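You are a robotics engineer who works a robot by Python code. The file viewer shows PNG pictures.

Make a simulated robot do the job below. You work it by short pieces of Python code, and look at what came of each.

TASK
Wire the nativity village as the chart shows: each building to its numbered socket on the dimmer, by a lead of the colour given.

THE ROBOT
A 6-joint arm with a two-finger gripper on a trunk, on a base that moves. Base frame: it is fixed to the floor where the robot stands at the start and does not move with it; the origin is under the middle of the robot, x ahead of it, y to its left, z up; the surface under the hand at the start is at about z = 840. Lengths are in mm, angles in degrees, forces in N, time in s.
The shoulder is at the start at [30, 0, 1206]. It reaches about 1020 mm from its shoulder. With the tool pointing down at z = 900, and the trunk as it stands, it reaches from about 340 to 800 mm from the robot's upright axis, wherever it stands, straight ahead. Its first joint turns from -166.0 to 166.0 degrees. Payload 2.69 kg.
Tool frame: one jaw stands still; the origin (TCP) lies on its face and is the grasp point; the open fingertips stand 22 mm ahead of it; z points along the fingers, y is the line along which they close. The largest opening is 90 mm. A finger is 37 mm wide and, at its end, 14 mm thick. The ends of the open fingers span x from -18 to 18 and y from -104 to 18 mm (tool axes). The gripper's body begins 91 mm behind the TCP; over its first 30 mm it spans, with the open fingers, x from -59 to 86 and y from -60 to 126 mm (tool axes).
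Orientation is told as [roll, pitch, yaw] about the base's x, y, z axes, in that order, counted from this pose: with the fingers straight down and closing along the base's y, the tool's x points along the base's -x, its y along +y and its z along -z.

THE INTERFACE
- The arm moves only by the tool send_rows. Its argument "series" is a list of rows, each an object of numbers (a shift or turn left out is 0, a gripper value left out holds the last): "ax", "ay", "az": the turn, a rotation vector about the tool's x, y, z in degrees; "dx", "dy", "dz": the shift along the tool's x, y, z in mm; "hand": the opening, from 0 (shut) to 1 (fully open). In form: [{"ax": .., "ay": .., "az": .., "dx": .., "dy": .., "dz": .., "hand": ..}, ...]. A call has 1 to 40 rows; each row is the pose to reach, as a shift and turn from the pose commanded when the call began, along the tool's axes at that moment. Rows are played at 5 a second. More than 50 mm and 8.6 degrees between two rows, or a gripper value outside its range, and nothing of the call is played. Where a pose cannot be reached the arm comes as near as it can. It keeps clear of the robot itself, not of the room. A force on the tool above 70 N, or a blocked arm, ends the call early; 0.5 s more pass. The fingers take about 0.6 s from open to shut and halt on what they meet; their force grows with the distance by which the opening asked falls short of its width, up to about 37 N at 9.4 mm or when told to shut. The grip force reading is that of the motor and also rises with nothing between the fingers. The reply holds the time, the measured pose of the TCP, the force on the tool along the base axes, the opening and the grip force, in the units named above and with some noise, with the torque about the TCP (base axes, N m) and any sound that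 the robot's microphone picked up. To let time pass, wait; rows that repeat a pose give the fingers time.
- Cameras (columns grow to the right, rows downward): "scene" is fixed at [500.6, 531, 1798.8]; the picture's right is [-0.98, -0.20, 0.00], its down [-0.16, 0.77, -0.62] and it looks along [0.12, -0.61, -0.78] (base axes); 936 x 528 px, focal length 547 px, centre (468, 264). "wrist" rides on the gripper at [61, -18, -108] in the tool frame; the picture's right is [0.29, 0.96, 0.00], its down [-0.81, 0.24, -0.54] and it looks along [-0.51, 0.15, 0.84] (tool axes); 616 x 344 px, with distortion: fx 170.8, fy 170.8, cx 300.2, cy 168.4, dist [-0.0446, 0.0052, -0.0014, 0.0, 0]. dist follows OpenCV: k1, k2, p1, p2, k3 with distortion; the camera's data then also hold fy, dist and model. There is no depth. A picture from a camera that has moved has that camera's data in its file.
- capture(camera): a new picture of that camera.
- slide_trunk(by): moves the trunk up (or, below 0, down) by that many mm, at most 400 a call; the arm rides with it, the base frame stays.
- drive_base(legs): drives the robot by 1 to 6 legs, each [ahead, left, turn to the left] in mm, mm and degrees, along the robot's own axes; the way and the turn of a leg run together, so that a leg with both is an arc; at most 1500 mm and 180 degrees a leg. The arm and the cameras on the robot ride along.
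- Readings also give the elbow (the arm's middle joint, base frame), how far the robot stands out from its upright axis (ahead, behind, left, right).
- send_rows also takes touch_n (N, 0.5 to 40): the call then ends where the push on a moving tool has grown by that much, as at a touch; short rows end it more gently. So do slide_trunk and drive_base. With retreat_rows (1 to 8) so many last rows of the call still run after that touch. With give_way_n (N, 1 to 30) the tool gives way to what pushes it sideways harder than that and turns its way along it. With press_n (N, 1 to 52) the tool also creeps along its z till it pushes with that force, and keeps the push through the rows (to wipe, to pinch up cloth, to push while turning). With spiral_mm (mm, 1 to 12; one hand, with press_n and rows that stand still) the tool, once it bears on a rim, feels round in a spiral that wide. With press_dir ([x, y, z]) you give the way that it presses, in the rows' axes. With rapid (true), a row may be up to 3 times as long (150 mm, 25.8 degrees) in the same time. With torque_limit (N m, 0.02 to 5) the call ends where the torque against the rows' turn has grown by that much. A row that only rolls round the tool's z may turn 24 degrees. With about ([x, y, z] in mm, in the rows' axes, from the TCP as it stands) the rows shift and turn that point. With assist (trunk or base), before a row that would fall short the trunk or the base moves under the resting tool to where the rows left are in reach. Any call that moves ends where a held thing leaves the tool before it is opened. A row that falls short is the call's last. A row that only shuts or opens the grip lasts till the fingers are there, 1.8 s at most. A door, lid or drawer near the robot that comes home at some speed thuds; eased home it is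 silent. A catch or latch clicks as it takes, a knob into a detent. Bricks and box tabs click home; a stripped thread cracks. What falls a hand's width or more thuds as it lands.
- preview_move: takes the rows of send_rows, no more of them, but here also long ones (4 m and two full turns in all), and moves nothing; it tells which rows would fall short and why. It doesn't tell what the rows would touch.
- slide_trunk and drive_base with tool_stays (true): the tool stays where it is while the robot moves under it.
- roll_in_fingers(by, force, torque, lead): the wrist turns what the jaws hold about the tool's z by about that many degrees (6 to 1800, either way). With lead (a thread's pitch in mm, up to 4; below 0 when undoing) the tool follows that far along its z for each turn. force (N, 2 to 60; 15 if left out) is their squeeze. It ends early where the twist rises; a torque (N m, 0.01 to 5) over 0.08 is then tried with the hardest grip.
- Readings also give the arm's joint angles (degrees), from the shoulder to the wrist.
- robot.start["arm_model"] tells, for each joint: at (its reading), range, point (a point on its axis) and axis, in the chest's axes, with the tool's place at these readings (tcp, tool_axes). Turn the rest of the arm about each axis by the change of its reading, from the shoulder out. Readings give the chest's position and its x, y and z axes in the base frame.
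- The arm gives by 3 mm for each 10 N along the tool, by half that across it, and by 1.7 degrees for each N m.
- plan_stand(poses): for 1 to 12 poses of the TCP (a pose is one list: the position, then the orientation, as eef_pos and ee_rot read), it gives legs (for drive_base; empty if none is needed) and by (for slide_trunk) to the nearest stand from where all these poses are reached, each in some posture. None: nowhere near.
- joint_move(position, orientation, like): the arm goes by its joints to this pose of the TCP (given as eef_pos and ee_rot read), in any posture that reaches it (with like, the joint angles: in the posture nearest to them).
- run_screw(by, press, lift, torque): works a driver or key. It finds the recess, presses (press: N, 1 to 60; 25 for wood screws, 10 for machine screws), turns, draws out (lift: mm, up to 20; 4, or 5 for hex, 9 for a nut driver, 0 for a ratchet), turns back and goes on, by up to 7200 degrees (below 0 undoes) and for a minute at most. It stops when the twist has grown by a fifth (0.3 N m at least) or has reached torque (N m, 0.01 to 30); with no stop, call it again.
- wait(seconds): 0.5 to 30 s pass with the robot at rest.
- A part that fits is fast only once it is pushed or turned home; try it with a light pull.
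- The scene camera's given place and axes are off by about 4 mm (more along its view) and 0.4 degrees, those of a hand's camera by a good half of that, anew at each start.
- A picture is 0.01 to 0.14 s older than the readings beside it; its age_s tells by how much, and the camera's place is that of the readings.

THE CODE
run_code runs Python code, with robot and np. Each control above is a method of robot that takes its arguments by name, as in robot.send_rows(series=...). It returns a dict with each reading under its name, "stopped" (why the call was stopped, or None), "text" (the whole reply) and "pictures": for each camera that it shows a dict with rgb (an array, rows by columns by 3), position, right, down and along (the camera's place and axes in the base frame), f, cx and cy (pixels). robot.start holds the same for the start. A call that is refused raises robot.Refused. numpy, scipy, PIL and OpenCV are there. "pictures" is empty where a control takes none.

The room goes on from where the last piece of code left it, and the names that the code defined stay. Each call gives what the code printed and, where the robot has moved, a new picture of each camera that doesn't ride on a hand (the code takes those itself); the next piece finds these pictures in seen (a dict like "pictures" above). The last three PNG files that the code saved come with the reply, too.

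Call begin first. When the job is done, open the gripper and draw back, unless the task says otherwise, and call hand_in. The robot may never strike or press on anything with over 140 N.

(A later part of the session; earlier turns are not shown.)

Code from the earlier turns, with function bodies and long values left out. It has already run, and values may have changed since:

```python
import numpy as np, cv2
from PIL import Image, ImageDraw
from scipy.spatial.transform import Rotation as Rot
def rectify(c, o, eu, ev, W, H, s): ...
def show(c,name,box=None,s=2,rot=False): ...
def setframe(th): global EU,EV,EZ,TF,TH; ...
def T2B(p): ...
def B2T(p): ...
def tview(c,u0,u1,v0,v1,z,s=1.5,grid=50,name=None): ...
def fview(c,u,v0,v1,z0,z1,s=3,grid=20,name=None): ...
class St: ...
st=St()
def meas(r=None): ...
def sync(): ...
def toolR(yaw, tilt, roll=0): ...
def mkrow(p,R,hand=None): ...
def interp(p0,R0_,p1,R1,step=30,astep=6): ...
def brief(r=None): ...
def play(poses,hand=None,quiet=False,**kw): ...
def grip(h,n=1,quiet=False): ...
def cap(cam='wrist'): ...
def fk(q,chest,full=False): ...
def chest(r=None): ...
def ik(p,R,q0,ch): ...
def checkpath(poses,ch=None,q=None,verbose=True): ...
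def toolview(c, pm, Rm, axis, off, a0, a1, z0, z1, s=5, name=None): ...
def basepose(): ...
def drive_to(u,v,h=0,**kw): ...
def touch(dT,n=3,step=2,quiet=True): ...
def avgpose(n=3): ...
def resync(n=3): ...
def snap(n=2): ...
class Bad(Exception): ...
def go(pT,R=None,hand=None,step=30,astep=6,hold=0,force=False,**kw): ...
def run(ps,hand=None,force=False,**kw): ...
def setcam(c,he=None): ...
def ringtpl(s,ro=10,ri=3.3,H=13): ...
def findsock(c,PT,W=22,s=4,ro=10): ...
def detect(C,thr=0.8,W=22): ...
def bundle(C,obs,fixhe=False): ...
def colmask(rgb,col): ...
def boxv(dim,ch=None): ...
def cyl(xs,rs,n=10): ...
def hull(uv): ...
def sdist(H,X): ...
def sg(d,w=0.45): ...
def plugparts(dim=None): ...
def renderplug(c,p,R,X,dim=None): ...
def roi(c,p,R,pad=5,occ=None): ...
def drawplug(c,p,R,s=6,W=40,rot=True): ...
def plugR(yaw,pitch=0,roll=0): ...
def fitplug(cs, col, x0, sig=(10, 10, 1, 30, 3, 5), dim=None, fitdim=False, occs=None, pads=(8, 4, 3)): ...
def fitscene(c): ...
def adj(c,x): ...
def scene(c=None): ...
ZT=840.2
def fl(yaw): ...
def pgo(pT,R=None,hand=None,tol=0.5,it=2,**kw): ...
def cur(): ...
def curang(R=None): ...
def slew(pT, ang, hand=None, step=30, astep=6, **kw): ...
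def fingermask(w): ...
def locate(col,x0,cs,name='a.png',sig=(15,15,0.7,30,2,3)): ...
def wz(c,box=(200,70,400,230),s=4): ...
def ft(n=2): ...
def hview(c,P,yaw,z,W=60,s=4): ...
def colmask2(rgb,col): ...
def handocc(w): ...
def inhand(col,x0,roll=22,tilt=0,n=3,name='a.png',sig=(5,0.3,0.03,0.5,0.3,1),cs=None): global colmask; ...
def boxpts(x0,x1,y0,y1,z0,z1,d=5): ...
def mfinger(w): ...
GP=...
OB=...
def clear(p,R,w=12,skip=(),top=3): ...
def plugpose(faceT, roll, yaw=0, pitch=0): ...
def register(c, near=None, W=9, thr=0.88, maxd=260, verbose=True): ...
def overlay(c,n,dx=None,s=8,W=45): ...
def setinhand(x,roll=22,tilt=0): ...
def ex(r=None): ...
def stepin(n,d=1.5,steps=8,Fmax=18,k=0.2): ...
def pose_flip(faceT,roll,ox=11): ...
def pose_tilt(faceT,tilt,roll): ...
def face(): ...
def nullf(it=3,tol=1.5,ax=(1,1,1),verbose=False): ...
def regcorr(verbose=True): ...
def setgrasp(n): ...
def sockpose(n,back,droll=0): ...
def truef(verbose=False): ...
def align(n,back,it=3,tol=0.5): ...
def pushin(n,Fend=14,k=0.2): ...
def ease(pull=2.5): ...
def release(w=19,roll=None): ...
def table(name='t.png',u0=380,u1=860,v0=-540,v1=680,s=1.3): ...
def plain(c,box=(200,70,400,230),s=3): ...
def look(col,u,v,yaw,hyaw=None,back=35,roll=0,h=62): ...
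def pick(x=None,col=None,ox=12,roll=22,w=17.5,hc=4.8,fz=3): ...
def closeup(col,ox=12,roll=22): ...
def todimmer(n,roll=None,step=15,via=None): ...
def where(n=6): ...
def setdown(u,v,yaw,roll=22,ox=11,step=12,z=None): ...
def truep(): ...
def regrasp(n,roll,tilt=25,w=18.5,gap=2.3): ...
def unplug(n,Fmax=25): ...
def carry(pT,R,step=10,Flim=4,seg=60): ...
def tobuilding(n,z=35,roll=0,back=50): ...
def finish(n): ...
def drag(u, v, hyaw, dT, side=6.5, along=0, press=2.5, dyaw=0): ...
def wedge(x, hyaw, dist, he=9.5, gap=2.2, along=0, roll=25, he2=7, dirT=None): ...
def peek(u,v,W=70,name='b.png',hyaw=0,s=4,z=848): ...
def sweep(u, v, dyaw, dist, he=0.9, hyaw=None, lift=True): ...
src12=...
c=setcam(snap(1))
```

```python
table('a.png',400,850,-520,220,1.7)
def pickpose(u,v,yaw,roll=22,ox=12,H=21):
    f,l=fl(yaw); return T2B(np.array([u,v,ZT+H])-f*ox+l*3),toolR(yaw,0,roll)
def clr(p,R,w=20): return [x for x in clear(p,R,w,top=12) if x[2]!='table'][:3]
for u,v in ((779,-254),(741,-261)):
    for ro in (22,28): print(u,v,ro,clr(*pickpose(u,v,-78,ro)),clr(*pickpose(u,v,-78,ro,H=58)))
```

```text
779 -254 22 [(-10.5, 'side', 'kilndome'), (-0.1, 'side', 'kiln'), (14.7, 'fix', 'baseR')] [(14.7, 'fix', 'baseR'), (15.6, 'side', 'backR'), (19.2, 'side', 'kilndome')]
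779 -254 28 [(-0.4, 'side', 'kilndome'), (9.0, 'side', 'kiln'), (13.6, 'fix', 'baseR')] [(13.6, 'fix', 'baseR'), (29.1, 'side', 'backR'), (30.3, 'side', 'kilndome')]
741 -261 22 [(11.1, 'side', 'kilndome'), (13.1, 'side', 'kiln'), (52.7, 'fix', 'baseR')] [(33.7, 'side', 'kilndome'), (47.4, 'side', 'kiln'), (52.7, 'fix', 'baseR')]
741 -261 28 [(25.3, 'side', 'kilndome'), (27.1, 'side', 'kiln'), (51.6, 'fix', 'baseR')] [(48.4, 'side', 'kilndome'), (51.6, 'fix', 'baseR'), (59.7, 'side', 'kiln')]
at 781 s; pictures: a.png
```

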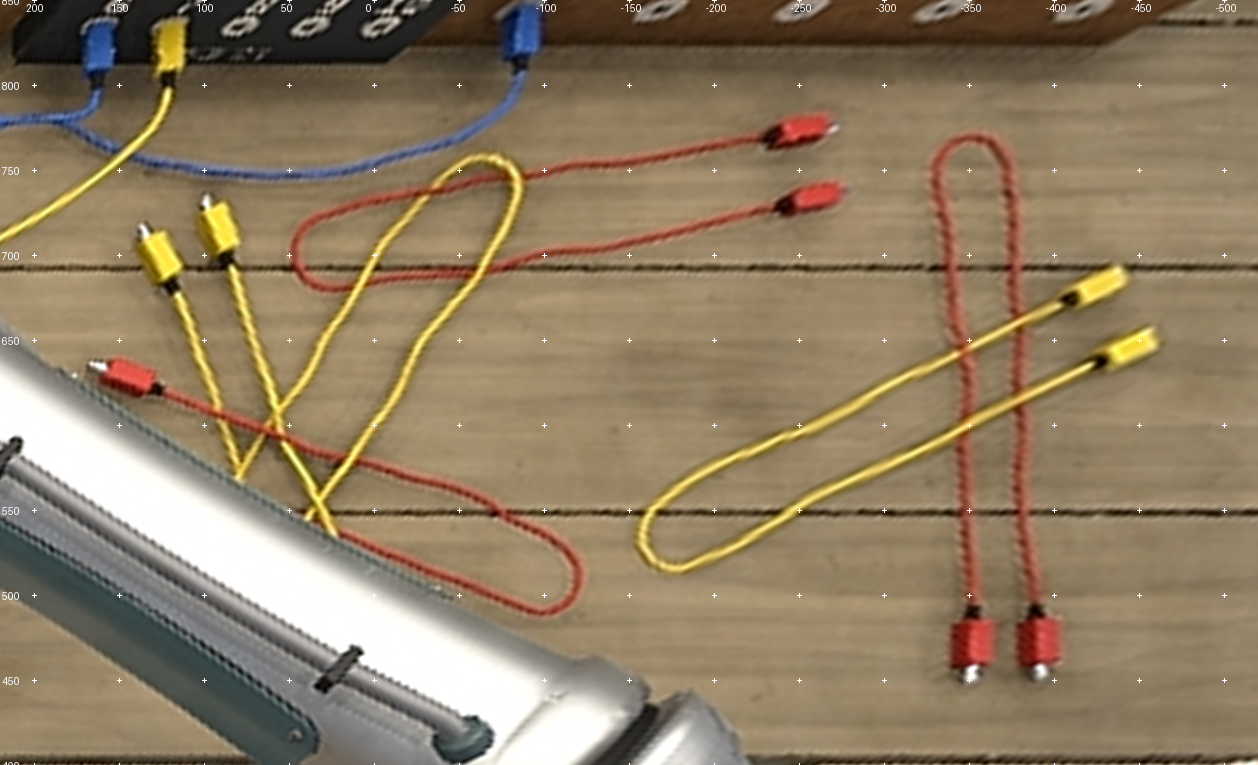

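```python
slew([560,-60,1000],(0,0,0),quiet=True); drive_to(60,-60,0); resync(1)
slew([700,-260,930],(-30,0,10),quiet=True)
x=look('R',775,-252,-80,hyaw=-30,back=5,roll=15,h=80)
GP['side']=np.vstack([boxpts(-59,-5,88,128,-165,-88),boxpts(-50,-15,100,140,-150,-95)])
print(clr(*pickpose(x[0],x[1],x[3],26,H=22)),clr(*pickpose(x[0],x[1],x[3],26,H=58)))
```

```text
t787 T [ 559.4 -178.9  998.4] yaw 0.0 tilt -0.0 roll 0.2 F [ 0.6 -0.6  0.5] open 18.9 gf 0.0 q [14, 14, 0, 104, 0, 63, -14] 
base [ 59.4 -59. ] -0.28 [29.7, -73.9, -23.2] chest z 988.7
plug [ 772.8 -246.6  846.6  -82.2    0.     0. ] e 0.11
[(4.5, 'side', 'kilndome'), (16.9, 'side', 'kiln'), (20.2, 'fix', 'baseR')] [(20.2, 'fix', 'baseR'), (36.8, 'side', 'kilndome'), (40.7, 'side', 'backR')]
at 792 s; pictures: scene, a.png
```

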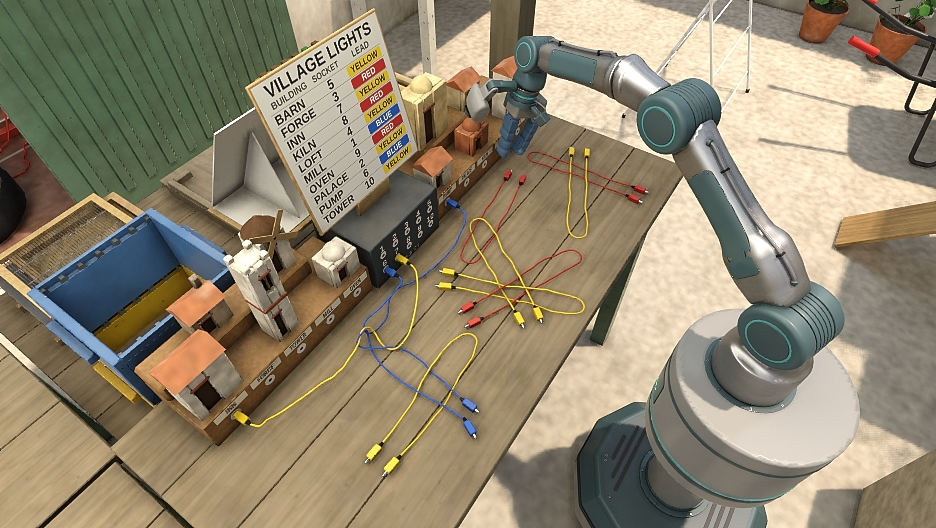

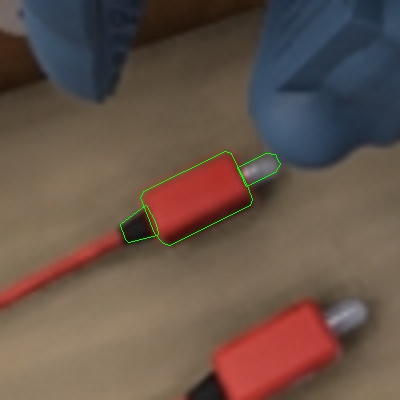

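```python
_LO=np.array([b[0::2] for o,b in OB.items()],float); _HI=np.array([b[1::2] for o,b in OB.items()],float); _ON=list(OB)
_BP=np.vstack([GP[k] for k in GP if k!='fix']).astype(np.float32); _BN=sum([[k]*len(GP[k]) for k in GP if k!='fix'],[])
def bodyclear(p,R):
    Q=B2T(p+_BP@R.T); best=(99,'','')
    lo,hi=Q.min(0)-15,Q.max(0)+15
    for j in range(len(_ON)):
        if (_LO[j]>hi).any() or (_HI[j]<lo).any(): continue
        d=np.maximum(_LO[j]-Q,Q-_HI[j]); s=np.linalg.norm(np.maximum(d,0),axis=1)+np.minimum(d.max(1),0); i=s.argmin()
        if s[i]<best[0]: best=(round(float(s[i]),1),_BN[i],_ON[j])
    return best
def run(ps,hand=None,force=False,**kw):
    Q,e,m=checkpath(ps,verbose=False)
    Q=np.vstack([st.r['joint angles'],Q])
    if not force and (e>1 or m.min()<3 or np.abs(np.diff(Q,axis=0)).max()>20):
        raise Bad('path err %.1f margins %s end %s maxstep %.0f'%(e,np.round(m),np.round(Q[-1]),np.abs(np.diff(Q,axis=0)).max()))
    if not force and np.linalg.norm(ps[-1][0]-st.p)+100*Rot.from_matrix(st.R.T@ps[-1][1]).magnitude()>6:
        b=min(bodyclear(p,R) for p,R in ps)
        if b[0]<0 and b[0]<bodyclear(st.p,st.R)[0]: raise Bad('would touch %s'%(b,))
    r=play(ps,hand,**kw)
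    if not st.ok: raise Bad('move stopped')
    return r
print(bodyclear(st.p,st.R))
slew(cur()+[-15,0,0],(-50,0,25),quiet=True)
pick(roll=25,w=19,hc=2.8,ox=12)
inhand('R',st.xh,roll=25,sig=(5,1,1,0.05,20,20),name=None)
```

```text
(41.4, 'side', 'kilndome')
plug [ 771.7 -247.   846.6  -83.     0.     0. ] e 0.10
  rel 10.4 -3.6 h 38.8
plug [ 770.8 -247.6  846.6  -83.3    0.     0. ] e 0.10
  rel 12.0 -3.7 h 38.5
  down H 27.2 [0.5 0.3 0.8]
  down H 26.4 [1.1 1.  1.9]
  closed H 24.0 open 10.9 gf 37.0 [-1.   1.7  6.1] [0.4 0.3 6.6]
  lifted open 10.9 
in hand [ 11.2  -2.7 -14.    0.   -0.   -0. ] e 0.22
in hand [ 11.8  -2.1 -14.9   0.   -1.1   0.5] e 0.21
at 810 s; pictures: scene, h.png, a.png
```

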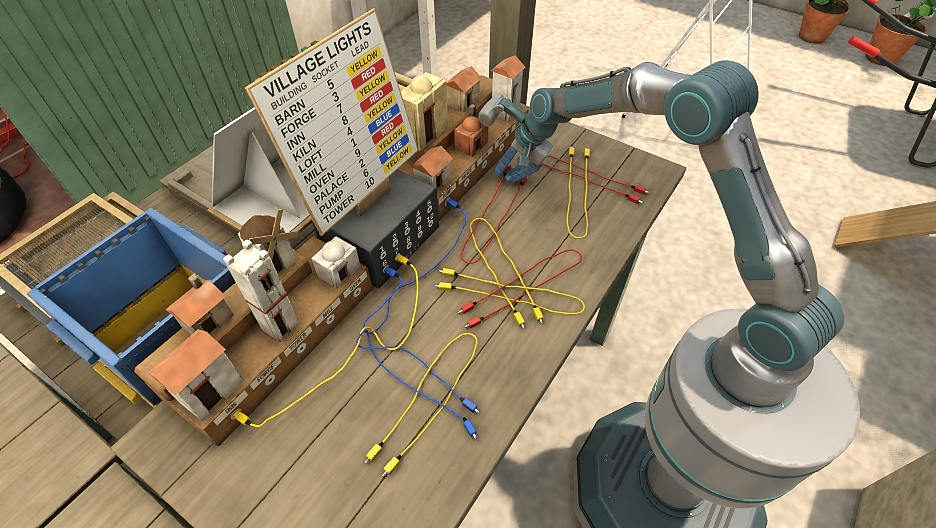

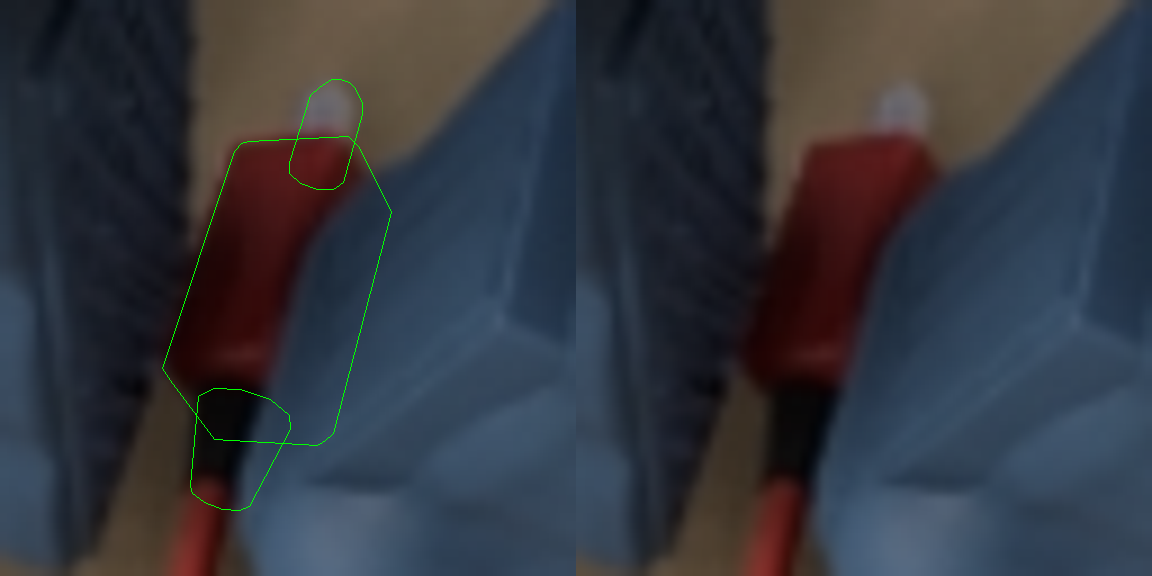

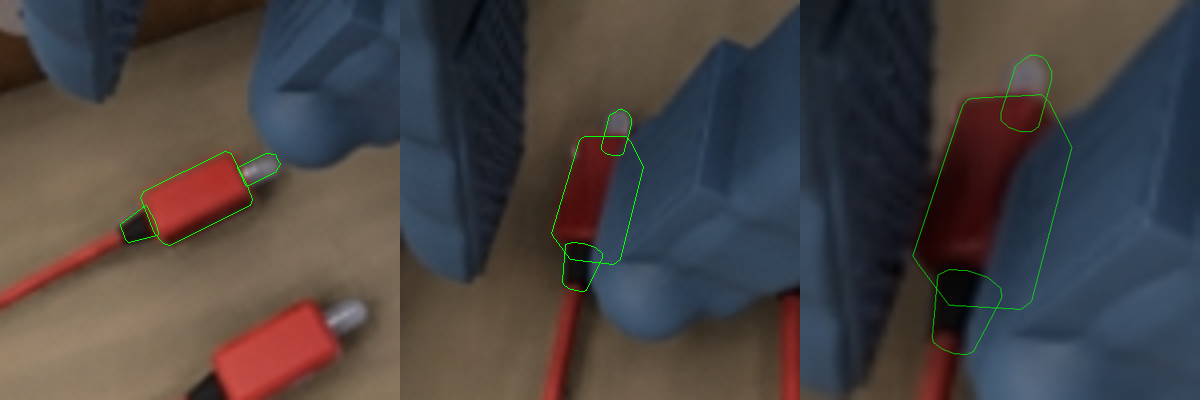

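```python
xh=inhand('R',[12,-1.5,-16,0,0,0],roll=25,sig=(5,1,0.005,0.02,0.03,5),name=None)
go(cur()+[-25,0,35],quiet=True,step=10)
slew([700,-160,930],(-40,0,20),step=12,astep=5,quiet=True); print(ft(1)[0])
slew([700,0,930],(0,0,10),step=12,astep=5,quiet=True); print(ft(1)[0])
todimmer(8); finish(8)
c=setcam(snap(1)); show(c,'b.png',rot=True,s=1.6)
```

```text
in hand [ 12.7  -1.4 -16.    0.   -0.   -0.9] e 0.21
[-0.09587541 -0.15939857  0.25      ]
[ 0.36514451 -0.30243923 -0.32      ]
t821 T [743.  105.2 912.4] yaw -0.2 tilt -0.2 roll 9.7 F [-0.2  0.4  0.8] open 10.9 gf 36.4 q [-11, 42, 0, 71, 11, 65, 6] 
   >> joints allow a turn about the tool's z of: [160.0, -180.0]
  align [-2.7 -0.7 -2.5] 4
  align [-0.1 -0.4 -0.1] 3
  in [-10.3  -0.9   1.3] [-1.8  0.2  1. ] 10.9 
  in [-9.9 -0.8  1. ] [-3.1  0.   1.5] 10.9 
  in [-8.4  0.1  0.8] [-5.8 -0.8  2.2] 10.9 
  in [-6.5 -0.4  1.2] [-9.  -0.5  1.5] 10.9 
  in [-3.8 -0.2  1.6] [-7.2 -0.6  0.4] 10.9 
  in [-2.1 -0.6  0.9] [-7.8  0.9  0.6] 10.9 heard: snap
  in [-2.  -0.6  1. ] [-14.8  -1.9  -0.2] 10.9 
  end [-1.5 -0.5  0.3] snap True
  eased [-1.2 -0.1 -3.8]
  released
at 844 s; pictures: scene, a.png, b.png
```

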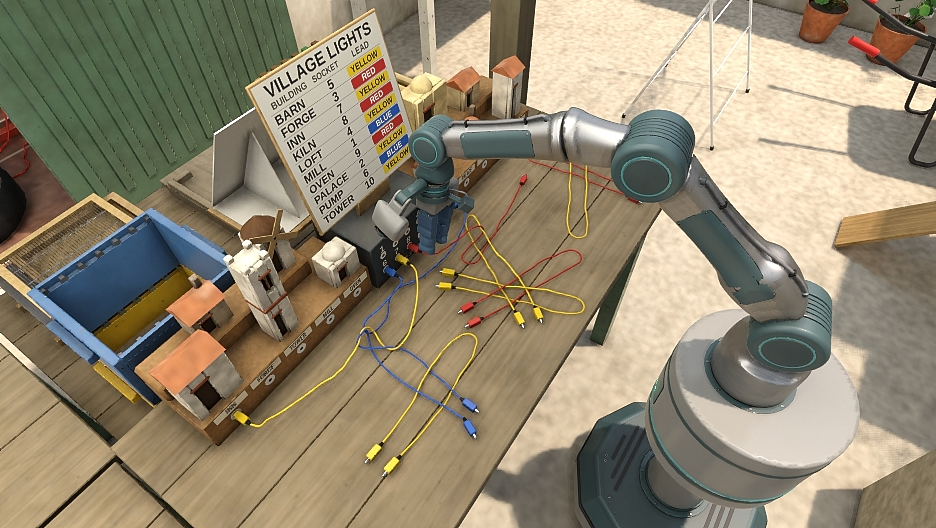

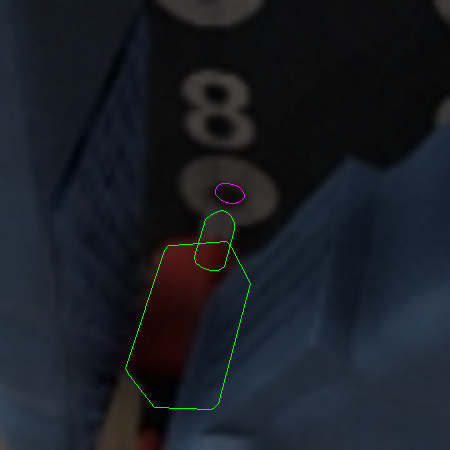

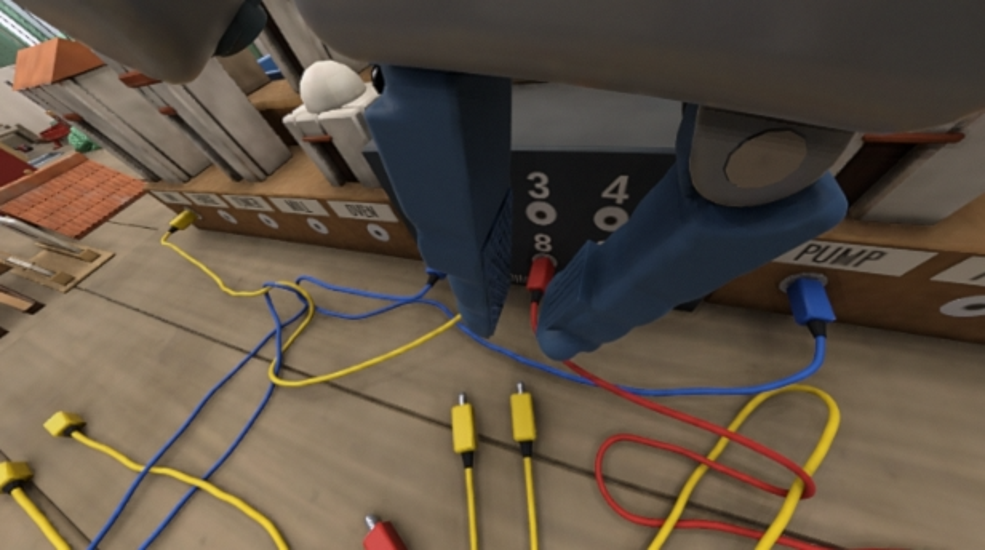

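```python
regrasp(8,-13); unplug(8); tobuilding('KILN',z=45); finish('KILN')
c=setcam(snap(1)); show(c,'b.png',rot=True,s=1.6)
```

```text
regrasp [-0.2  0.3  0.5] open 11.8 33.5 F [-0.5 -1.5  1.4] pl [-13.9  -6.2   9.2] 3
  out ['0.0/5.6', '-1.2/8.2', '-7.9/-0.7heard: pop', '-8.5/-0.3', '-11.7/0.3'] 11.5
  carry ['0.4', '0.3', '0.3', '0.3', '0.6', '0.4']
  align [-3.8  0.1 -0.5] 1
  align [ 0.8 -1.2 -0.2] 1
  align [-0.1 -0.7  0.2] 1
  in [-5.8  1.3  1.6] [-2.8 -1.4  1.2] 11.5 
  in [-7.2  1.4  0.9] [-4.  -1.6  0.4] 11.5 
  in [-3.5  0.8  0.4] [-8.3 -0.8  0.5] 11.5 
  in [-3.2  0.7 -0.1] [-10.7  -1.3   0.9] 11.5 
  in [-1.7  1.6 -0.1] [-8.   0.7  0.7] 11.5 
  in [-0.7  1.1 -0.3] [-10.1  -1.   -1.4] 11.5 heard: snap
  in [-0.6  1.  -0.2] [-13.6   0.1   0.7] 11.5 
  in [-0.6  0.9 -0.2] [-18.7  -1.6   0.9] 11.5 
  end [ 0.1 -0.6 -0.1] snap True
  eased [ 1.6  0.8 -3. ]
  released
at 909 s; pictures: scene, a.png, b.png
```

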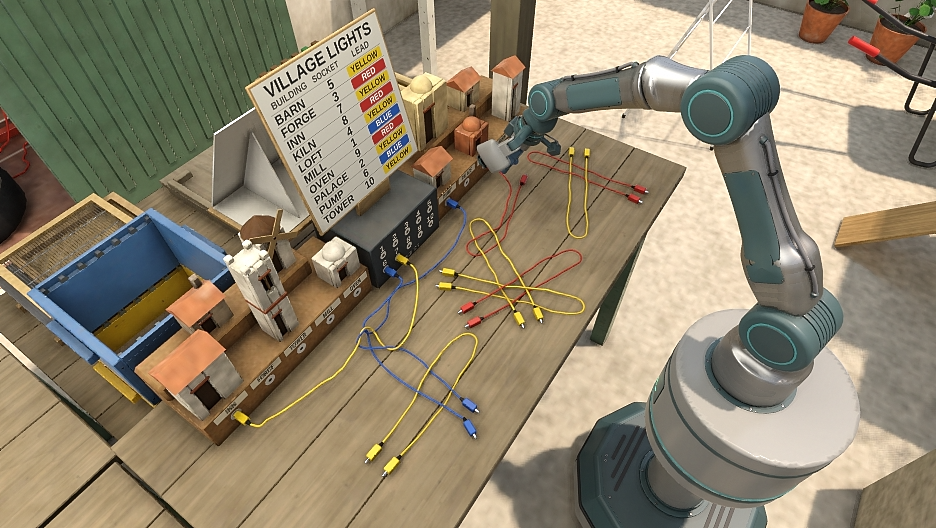

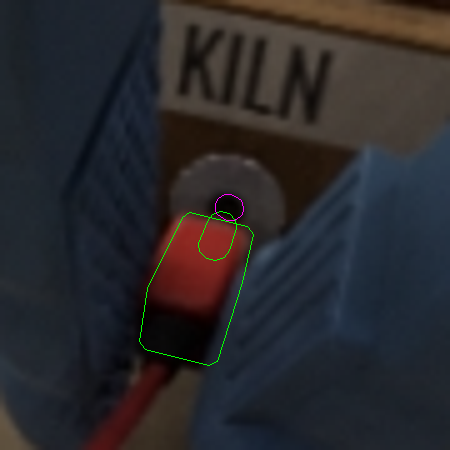

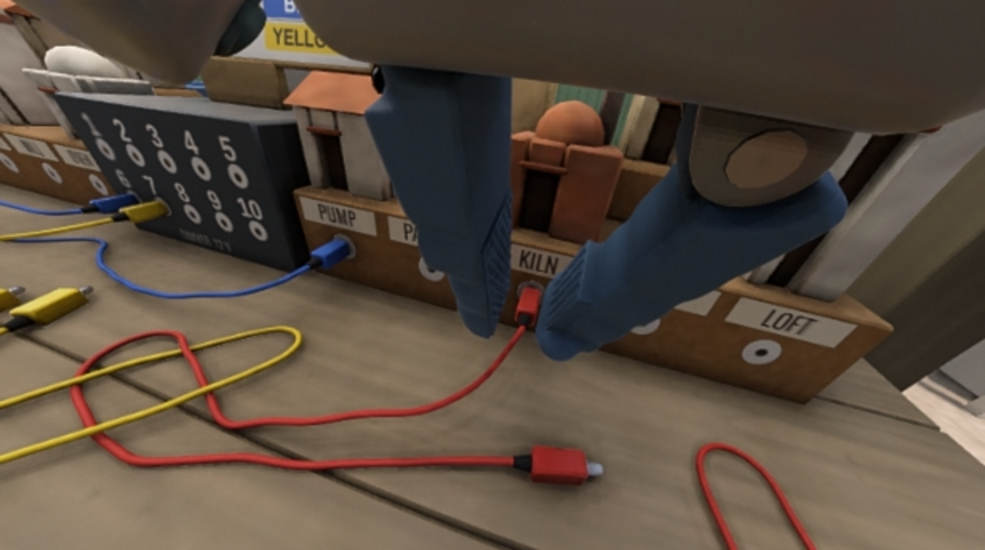

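```python
slew([720,-240,935],(0,10,10),quiet=True)
x=look('R',734,-254,-78,hyaw=-40,back=15,roll=15,h=75)
slew(cur()+[-10,0,0],(-60,0,22),quiet=True)
pick(); inhand('R',st.xh,sig=(5,1,1,0.05,20,20),name=None); import os; os.remove('h.png')
```

```text
plug [ 729.8 -254.4  846.6  -77.4    0.     0. ] e 0.12
plug [ 729.8 -254.8  846.6  -78.4    0.     0. ] e 0.10
  rel 11.3 -4.5 h 38.4
  down H 24.5 [ 1.8 -0.9  1.6]
  closed H 22.7 open 12.1 gf 36.8 [ 0.8 -1.1  2.4] [-1.1  0.4  3. ]
  lifted open 12.1 
in hand [ 10.9  -2.7 -14.   -0.   -0.   -0. ] e 0.21
in hand [ 11.5  -2.3 -14.8  -0.   -0.8  -0.2] e 0.21
at 926 s; pictures: scene, a.png
```

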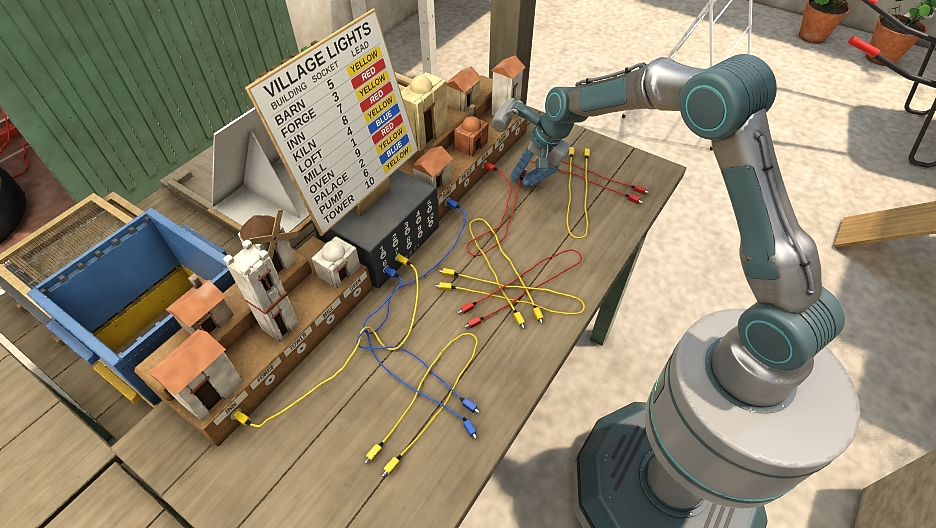

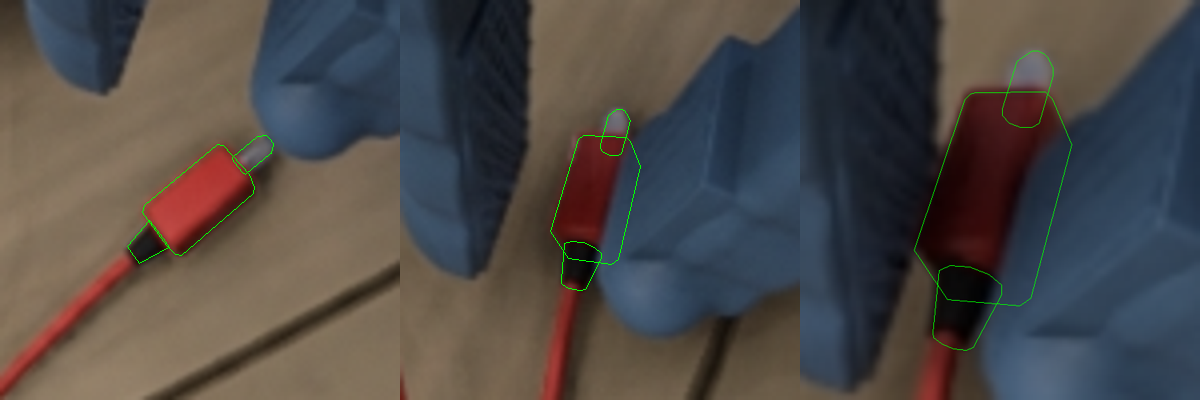

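```python
setinhand([11.8,-2.6,-14.3,0,0,0])
go(cur()+[-10,0,40],quiet=True,step=10)
slew([700,-160,930],(-40,0,20),step=12,astep=5,quiet=True); print(ft(1)[0])
slew([710,0,930],(0,0,10),step=12,astep=5,quiet=True); print(ft(1)[0])
todimmer(8); print(ft(1)[0]); finish(8)
def park(v=-330):
    go(np.r_[min(cur()[0],720),cur()[1],max(cur()[2],950)],quiet=True); slew([520,v,1050],(0,10,0),quiet=True)
park(); table('a.png',400,850,-350,620,1.5)
```

```text
[0.14608506 0.03948614 0.18      ]
[-0.12441085 -0.11714069  0.39      ]
t937 T [742.5 106.1 913.5] yaw -0.0 tilt 0.2 roll 9.7 F [ 0.3 -0.6  0.1] open 12.1 gf 37.0 q [-11, 42, 0, 71, 11, 64, 6] 
   >> joints allow a turn about the tool's z of: [160.0, -170.0]
  align [-3.9 -0.2 -2.7] 4
  align [-0.4  0.3  0.5] 4
[ 0.10359997  0.14095051 -0.18      ]
  in [-8.2 -0.3  0.1] [-2.4 -1.1  1.2] 12.1 
  in [-7.7  0.1  1.5] [-4.1 -0.2  1.7] 12.1 
  in [-7.3 -1.   1.2] [-6.8 -0.1  2.3] 11.3 
  in [-6.5 -1.   0.4] [-9.5 -0.2  1. ] 12.0 
  in [-2.9 -0.2  1.1] [-8.  -1.1  0.3] 12.0 
  in [-2.7 -1.3  0.5] [-8.2  0.3 -0.3] 12.0 heard: snap
  in [-1.6 -0.6  2. ] [-12.1   0.6   0.4] 11.4 
  in [-1.6 -0.6  2. ] [-17.4  -0.8   1.3] 11.4 
  end [-1.  -1.1  1.1] snap True
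  eased [ 2.2  0.8 -2. ]
  released
at 966 s; pictures: scene, a.png
```

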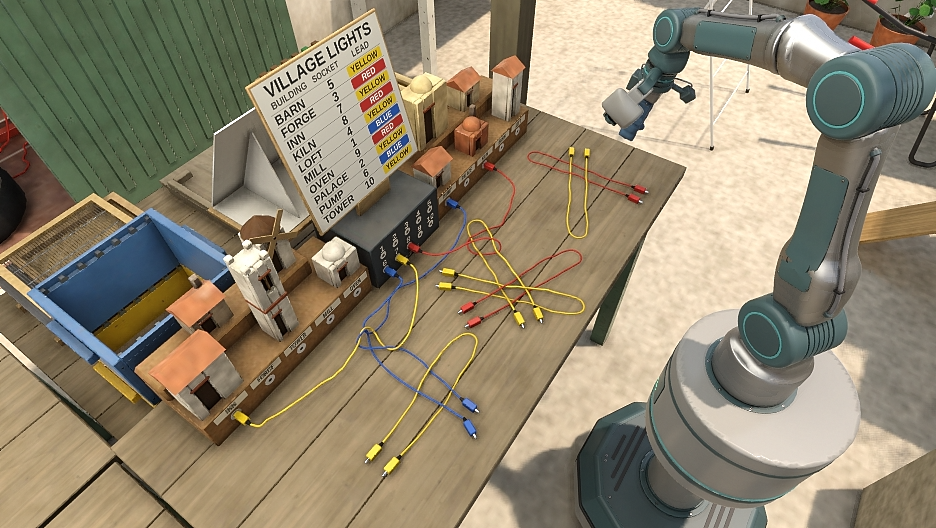

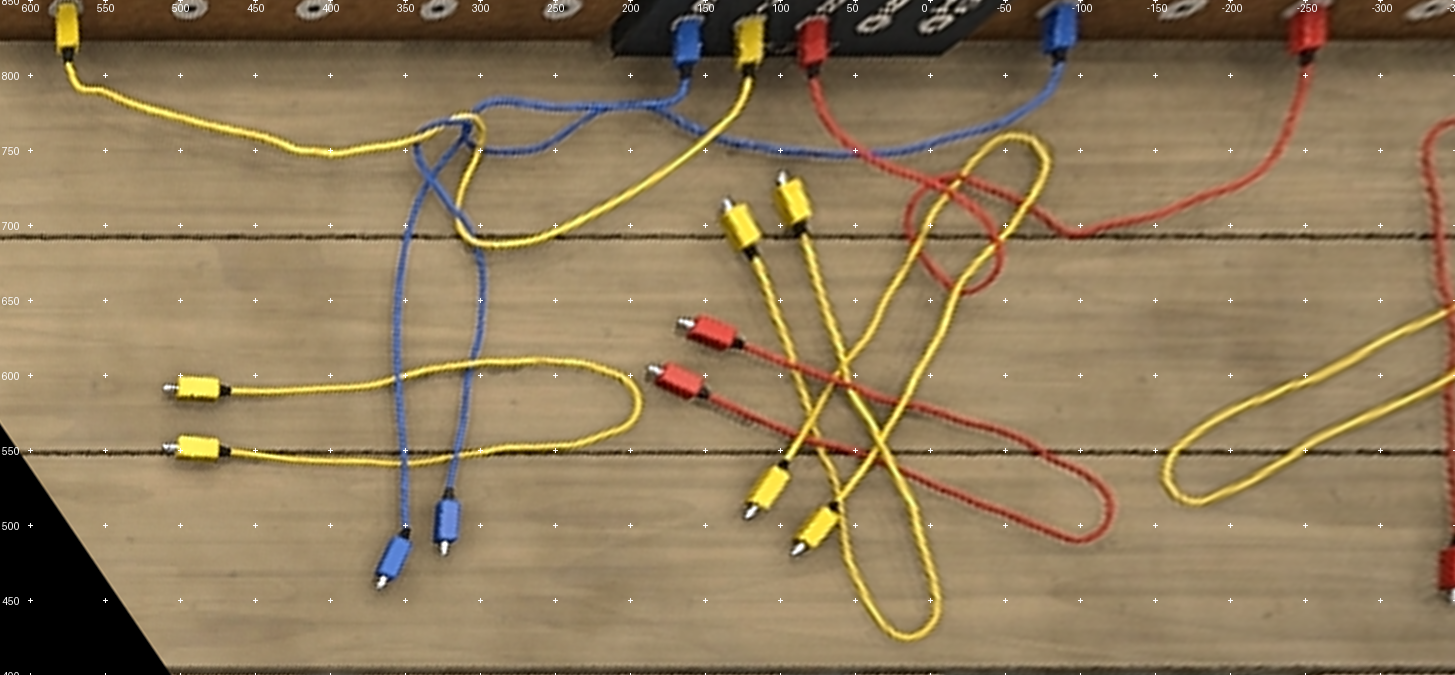

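```python
slew([560,-60,1000],(0,0,0),quiet=True); drive_to(60,130,0); resync(1)
def getplug(col,u,v,yaw,lk={},**kw):
    x=look(col,u,v,yaw,**lk)
    if np.linalg.norm(x[:2]-[u,v])>12 or abs(x[3]-yaw)>20: raise Bad('look disagrees')
    pick(**kw); xh=st.xh.copy(); ro=kw.get('roll',22)
    x2=inhand(col,xh,roll=ro,sig=(5,1,1,0.05,20,20),name=None); os.remove('h.png')
    if abs(x2[4])>4.5: raise Bad('plug pitched')
    setinhand([xh[0]+{'Y':0.7,'R':1.2,'B':2.0}[col],-2.75,-14.4,0,0,0],ro)
getplug('R',597,170,68)
```

```text
t971 T [560.1 127.3 997.8] yaw -0.4 tilt 0.1 roll -0.2 F [0.  0.7 0.5] open 19.0 gf 0.1 q [0, 12, 0, 106, 0, 62, 0] 
base [ 58.9 132.5] -0.35 [104.1, 101.3, -23.1] chest z 988.8
plug [595.6 168.4 846.6  64.6   0.   -0. ] e 0.16
plug [596.2 169.2 846.6  63.5  -0.    0. ] e 0.29
  rel 11.5 -3.8 h 38.8
  down H 29.9 [-0.4 -0.   0.3]
  down H 27.8 [0.1 0.3 0.2]
  down H 25.1 [ 0.6 -0.2  2.1]
  closed H 20.3 open 12.0 gf 32.7 [-0.9 -1.5  2.8] [ 0.5 -0.4  3.2]
  lifted open 12.0 
in hand [ 10.4  -2.6 -14.   -0.   -0.   -0.1] e 0.26
in hand [ 10.3  -2.5 -14.3  -0.   -4.2  -3.2] e 0.25
at 991 s; pictures: scene, a.png
```

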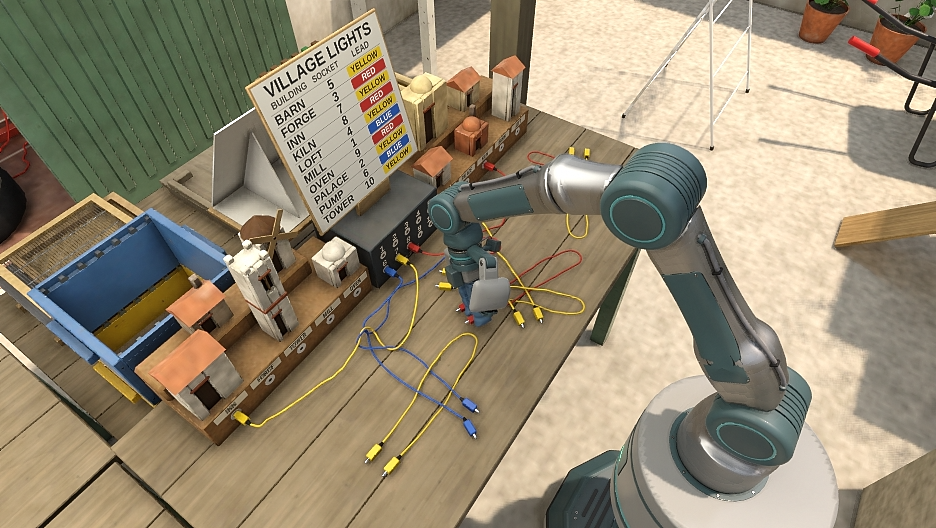

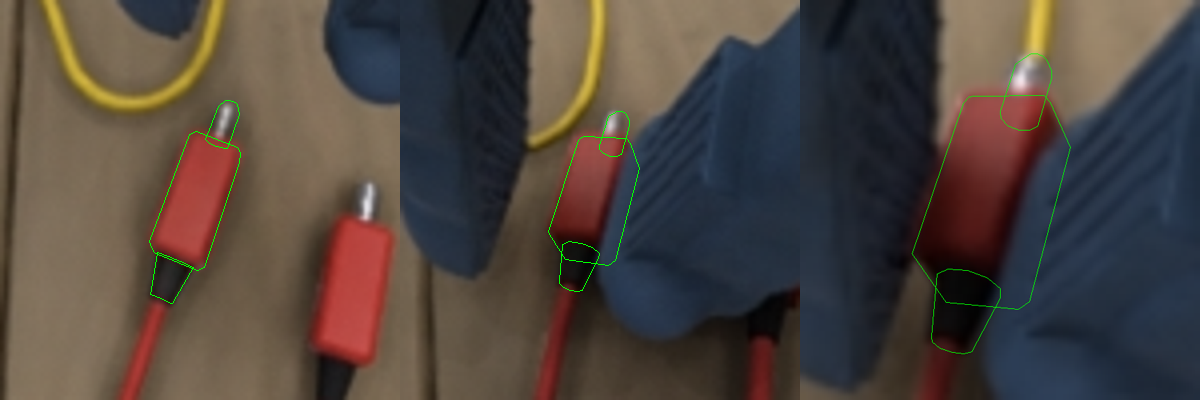

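```python
go(cur()+[0,0,40],quiet=True,step=10)
slew([680,120,930],(20,0,15),step=12,astep=5,quiet=True); print(ft(1)[0])
todimmer(9); finish(9)
regrasp(9,-12); unplug(9); tobuilding('OVEN',z=45); finish('OVEN')
park(-200); table('b.png',400,850,-250,450,1.6)
```

```text
[ 0.03621454  0.40544853 -0.04      ]
t998 T [742.2  67.2 912.8] yaw -0.1 tilt -0.2 roll 10.0 F [-0.1  0.1 -0.1] open 12.0 gf 32.6 q [9, 42, 0, 72, 11, 68, -13] 
   >> joints allow a turn about the tool's z of: [180.0, -160.0]
  align [-4.5  0.5 -1.7] 4
  align [-0.3  0.3  0.4] 4
  in [-8.  -0.6 -1. ] [-1.9 -0.9  1.3] 12.0 
  in [-7.1 -1.  -2.5] [-3.3 -0.2  2. ] 12.0 
  in [-5.4 -1.1 -1.2] [-6.2 -0.6  0.8] 12.0 
  in [-5.7  0.4 -1.9] [-8.1 -0.4  1.4] 12.0 
  in [-2.8  0.  -0.9] [-7.8 -1.   0.2] 12.0 
  in [ 0.1 -1.8 -1.3] [-7.9 -1.4 -1.4] 12.0 heard: snap
  in [ 0.2 -1.7 -1.4] [-13.2  -1.3   1.2] 12.0 
  in [ 0.3 -1.7 -1.4] [-18.6  -0.6   2.1] 12.0 
  end [ 0.4 -0.8 -0.5] snap True
  eased [ 0.4  0.1 -3.5]
  released 
regrasp [-0.7 -0.3 -0.1] open 11.6 32.8 F [-2.1  0.6 -0.3] pl [-14.6  -5.8   8.8] 4
  out ['-0.1/6.9', '-2.1/8.0', '-7.0/0.0heard: pop', '-10.1/0.2'] 11.6
  carry ['0.7', '0.5', '0.4', '0.7']
  align [-4.2  0.  -2.2] 3
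  align [ 0.3 -0.  -0.1] 3
  in [-6.9 -0.9  0.5] [-2.4 -2.  -0.8] 11.6 
  in [-7.4  0.   0.1] [-4.5 -1.3  0.5] 11.6 
  in [-6.7 -1.1 -0.1] [-6.3  0.4  0.7] 11.6 
  in [-4.  -1.   0.2] [-10.   -0.3   1.9] 11.6 
  in [-3.7 -0.9  0.2] [-10.9  -0.5   2.2] 11.6 
  in [-2.2 -1.4  0.9] [-8.7  0.   0.1] 11.6 heard: snap
  in [ 1.  -0.2 -0. ] [-12.1   0.1   0.3] 11.6 
  in [ 1.  -0.1 -0.1] [-15.8   0.1   1.2] 11.6 
  end [-0.1 -0.6  0.5] snap True
  eased [-0.8  0.3 -1.1]
  released
at 1081 s; pictures: scene, a.png, b.png
```

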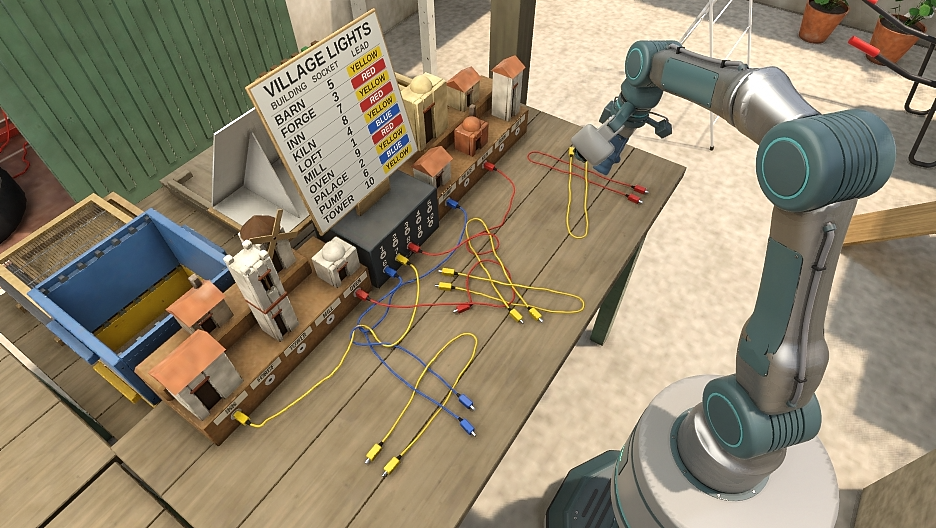

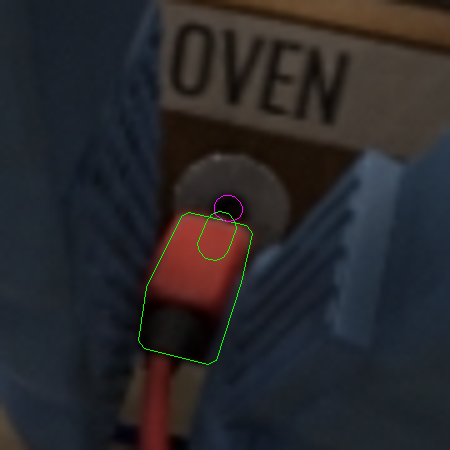

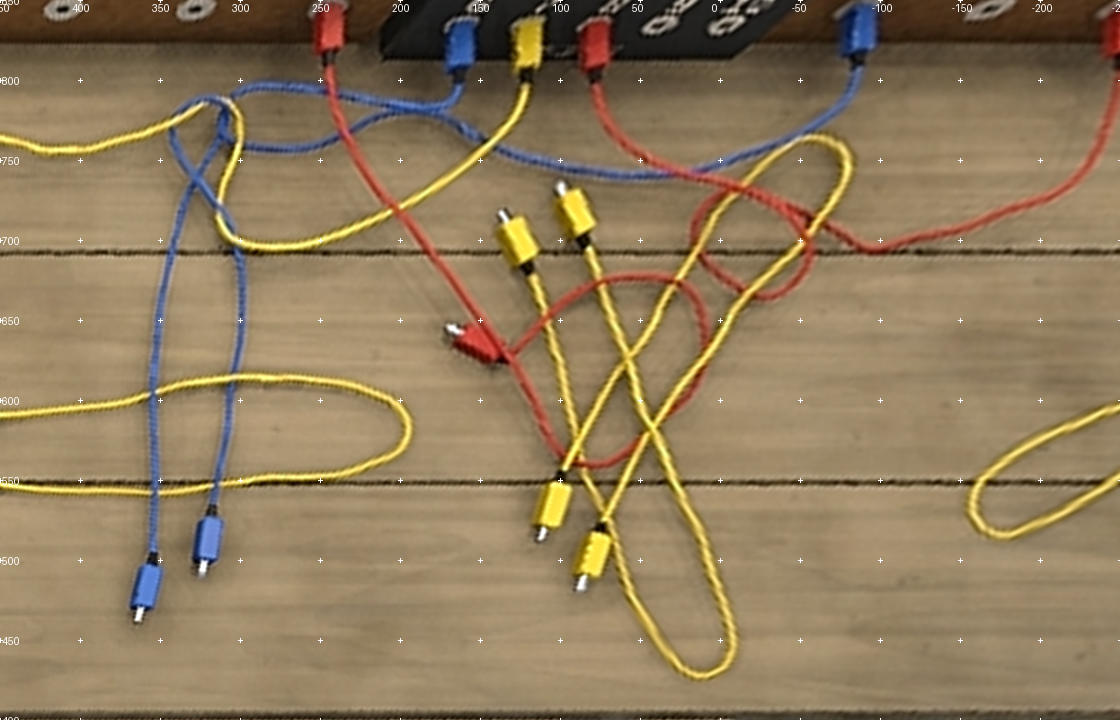

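```python
slew([600,100,960],(0,0,0),quiet=True); c=peek(640,150,W=75,s=4)
slew([600,200,900],(60,0,0),quiet=True); c2=setcam(snap(1)); show(c2,'a.png',box=(150,0,450,200),s=3,rot=True)
```

```text
at 1090 s; pictures: scene, b.png, a.png
```

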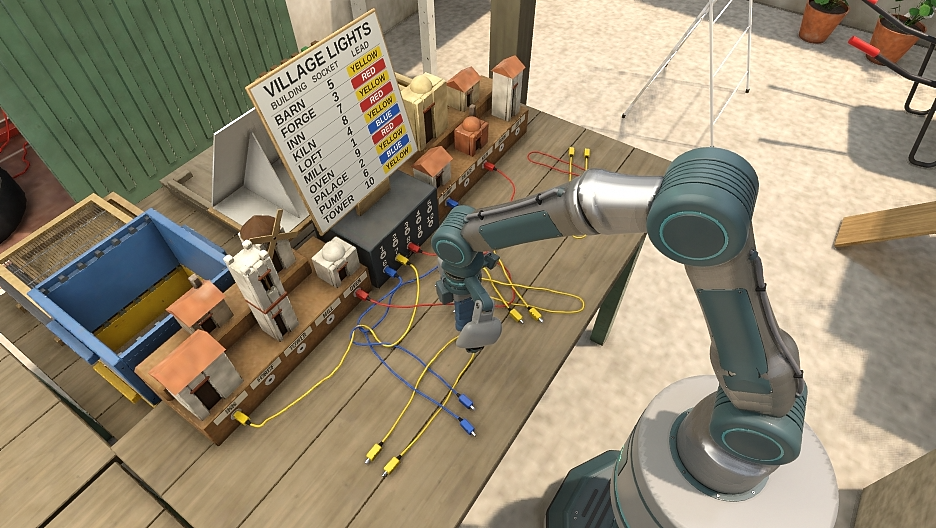

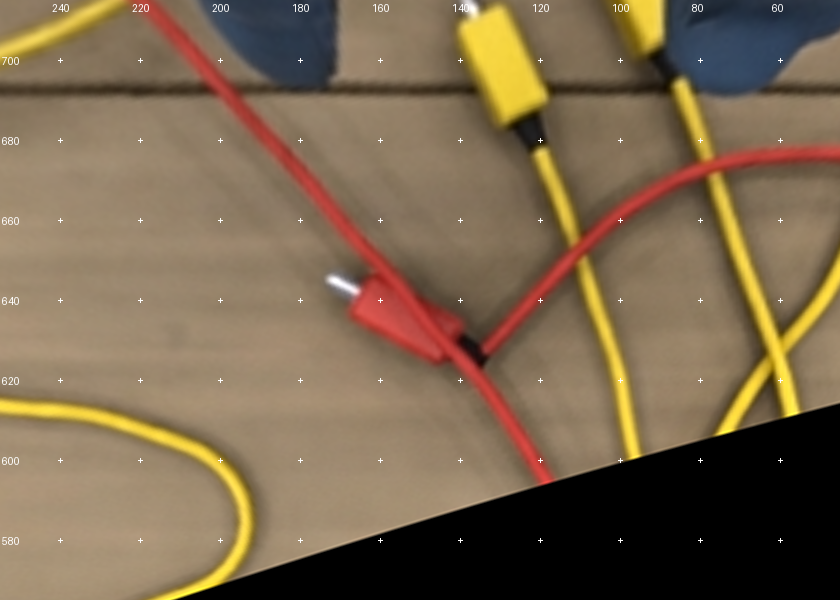

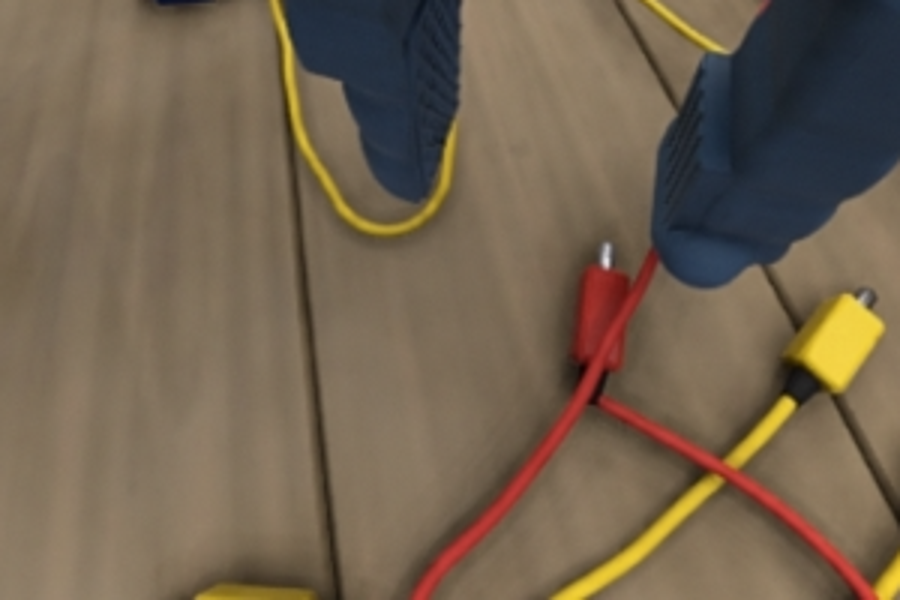

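```python
def shove(u,v,dyaw,dist,he=6,hyaw=None,n=3.5):
    hyaw=dyaw+90 if hyaw is None else hyaw; d,_=fl(dyaw)
    if cur()[2]<915: go(np.r_[cur()[:2],920],quiet=True,step=10)
    slew([u,v,920],(hyaw,0,0),hand=0.04,quiet=True)
    r=touch([0,0,ZT+22+he-920],2.5,3); print('  tip h %.1f'%(meas()[0][2]-ZT-22),r['stopped'] is not None)
    if r['stopped']: go(cur()+[0,0,35],quiet=True); raise Bad('on something')
    r=touch(d*dist,n,3); print('  shoved',r['stopped'],ex()[:40])
    go(cur()-d*5,quiet=True); go(cur()+[0,0,50],quiet=True,step=8); resync(1)
shove(688,174,132,78,hyaw=-138)
c=peek(640,160,W=75,s=4)
```

```text
tip h 4.0 False
  shoved None
at 1117 s; pictures: scene, b.png
```

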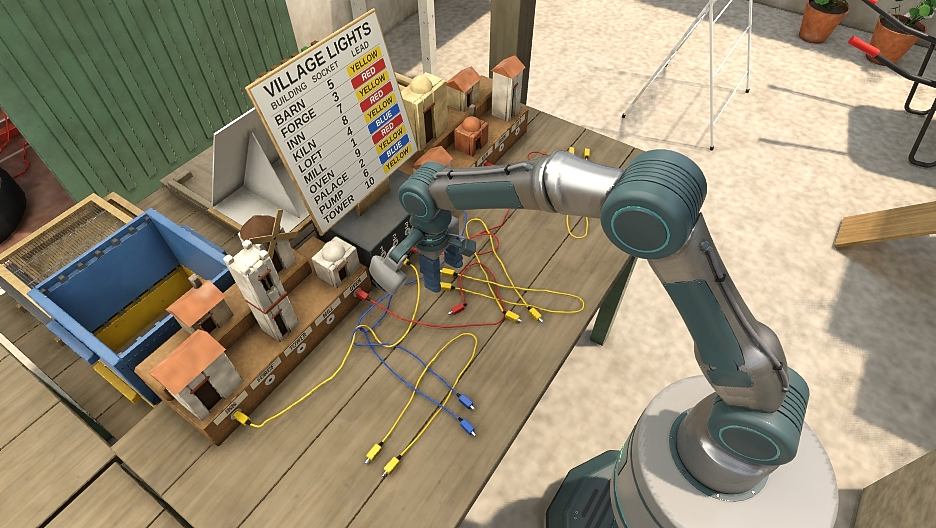

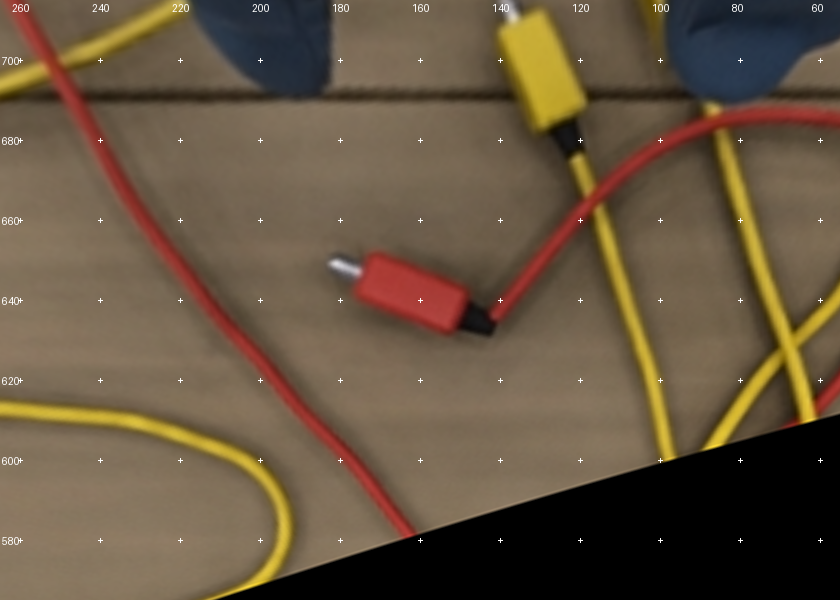

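```python
x=look('R',642,162,68); pick(ox=4)
setdown(648,173,112,ox=4)
x=look('R',648,173,112); os.remove('h.png')
Image.fromarray(np.hstack([st.img[0],cv2.resize(wz(st.c1,(180,10,420,250),2),(400,400))])).save('b.png')
```

```text
plug [640.2 160.4 846.6  67.4   0.   -0. ] e 0.10
plug [641.1 160.9 846.6  66.4  -0.    0. ] e 0.18
  rel 4.4 -4.7 h 38.8
plug [640.4 159.  846.6  67.2  -0.    0. ] e 0.18
  rel 3.0 -4.5 h 36.8
  down H 24.3 [-0.2 -0.5  1.6]
  closed H 21.8 open 12.0 gf 37.0 [ 0.7 -0.7  3.2] [ 0.4 -0.2  3.1]
  lifted open 12.0 
in hand [  3.4  -2.3 -14.   -0.   -0.   -0. ] e 0.21
  set down H 21.2 True
plug [646.2 174.8 846.6 114.4   0.   -0. ] e 0.11
at 1147 s; pictures: scene, a.png, b.png
```

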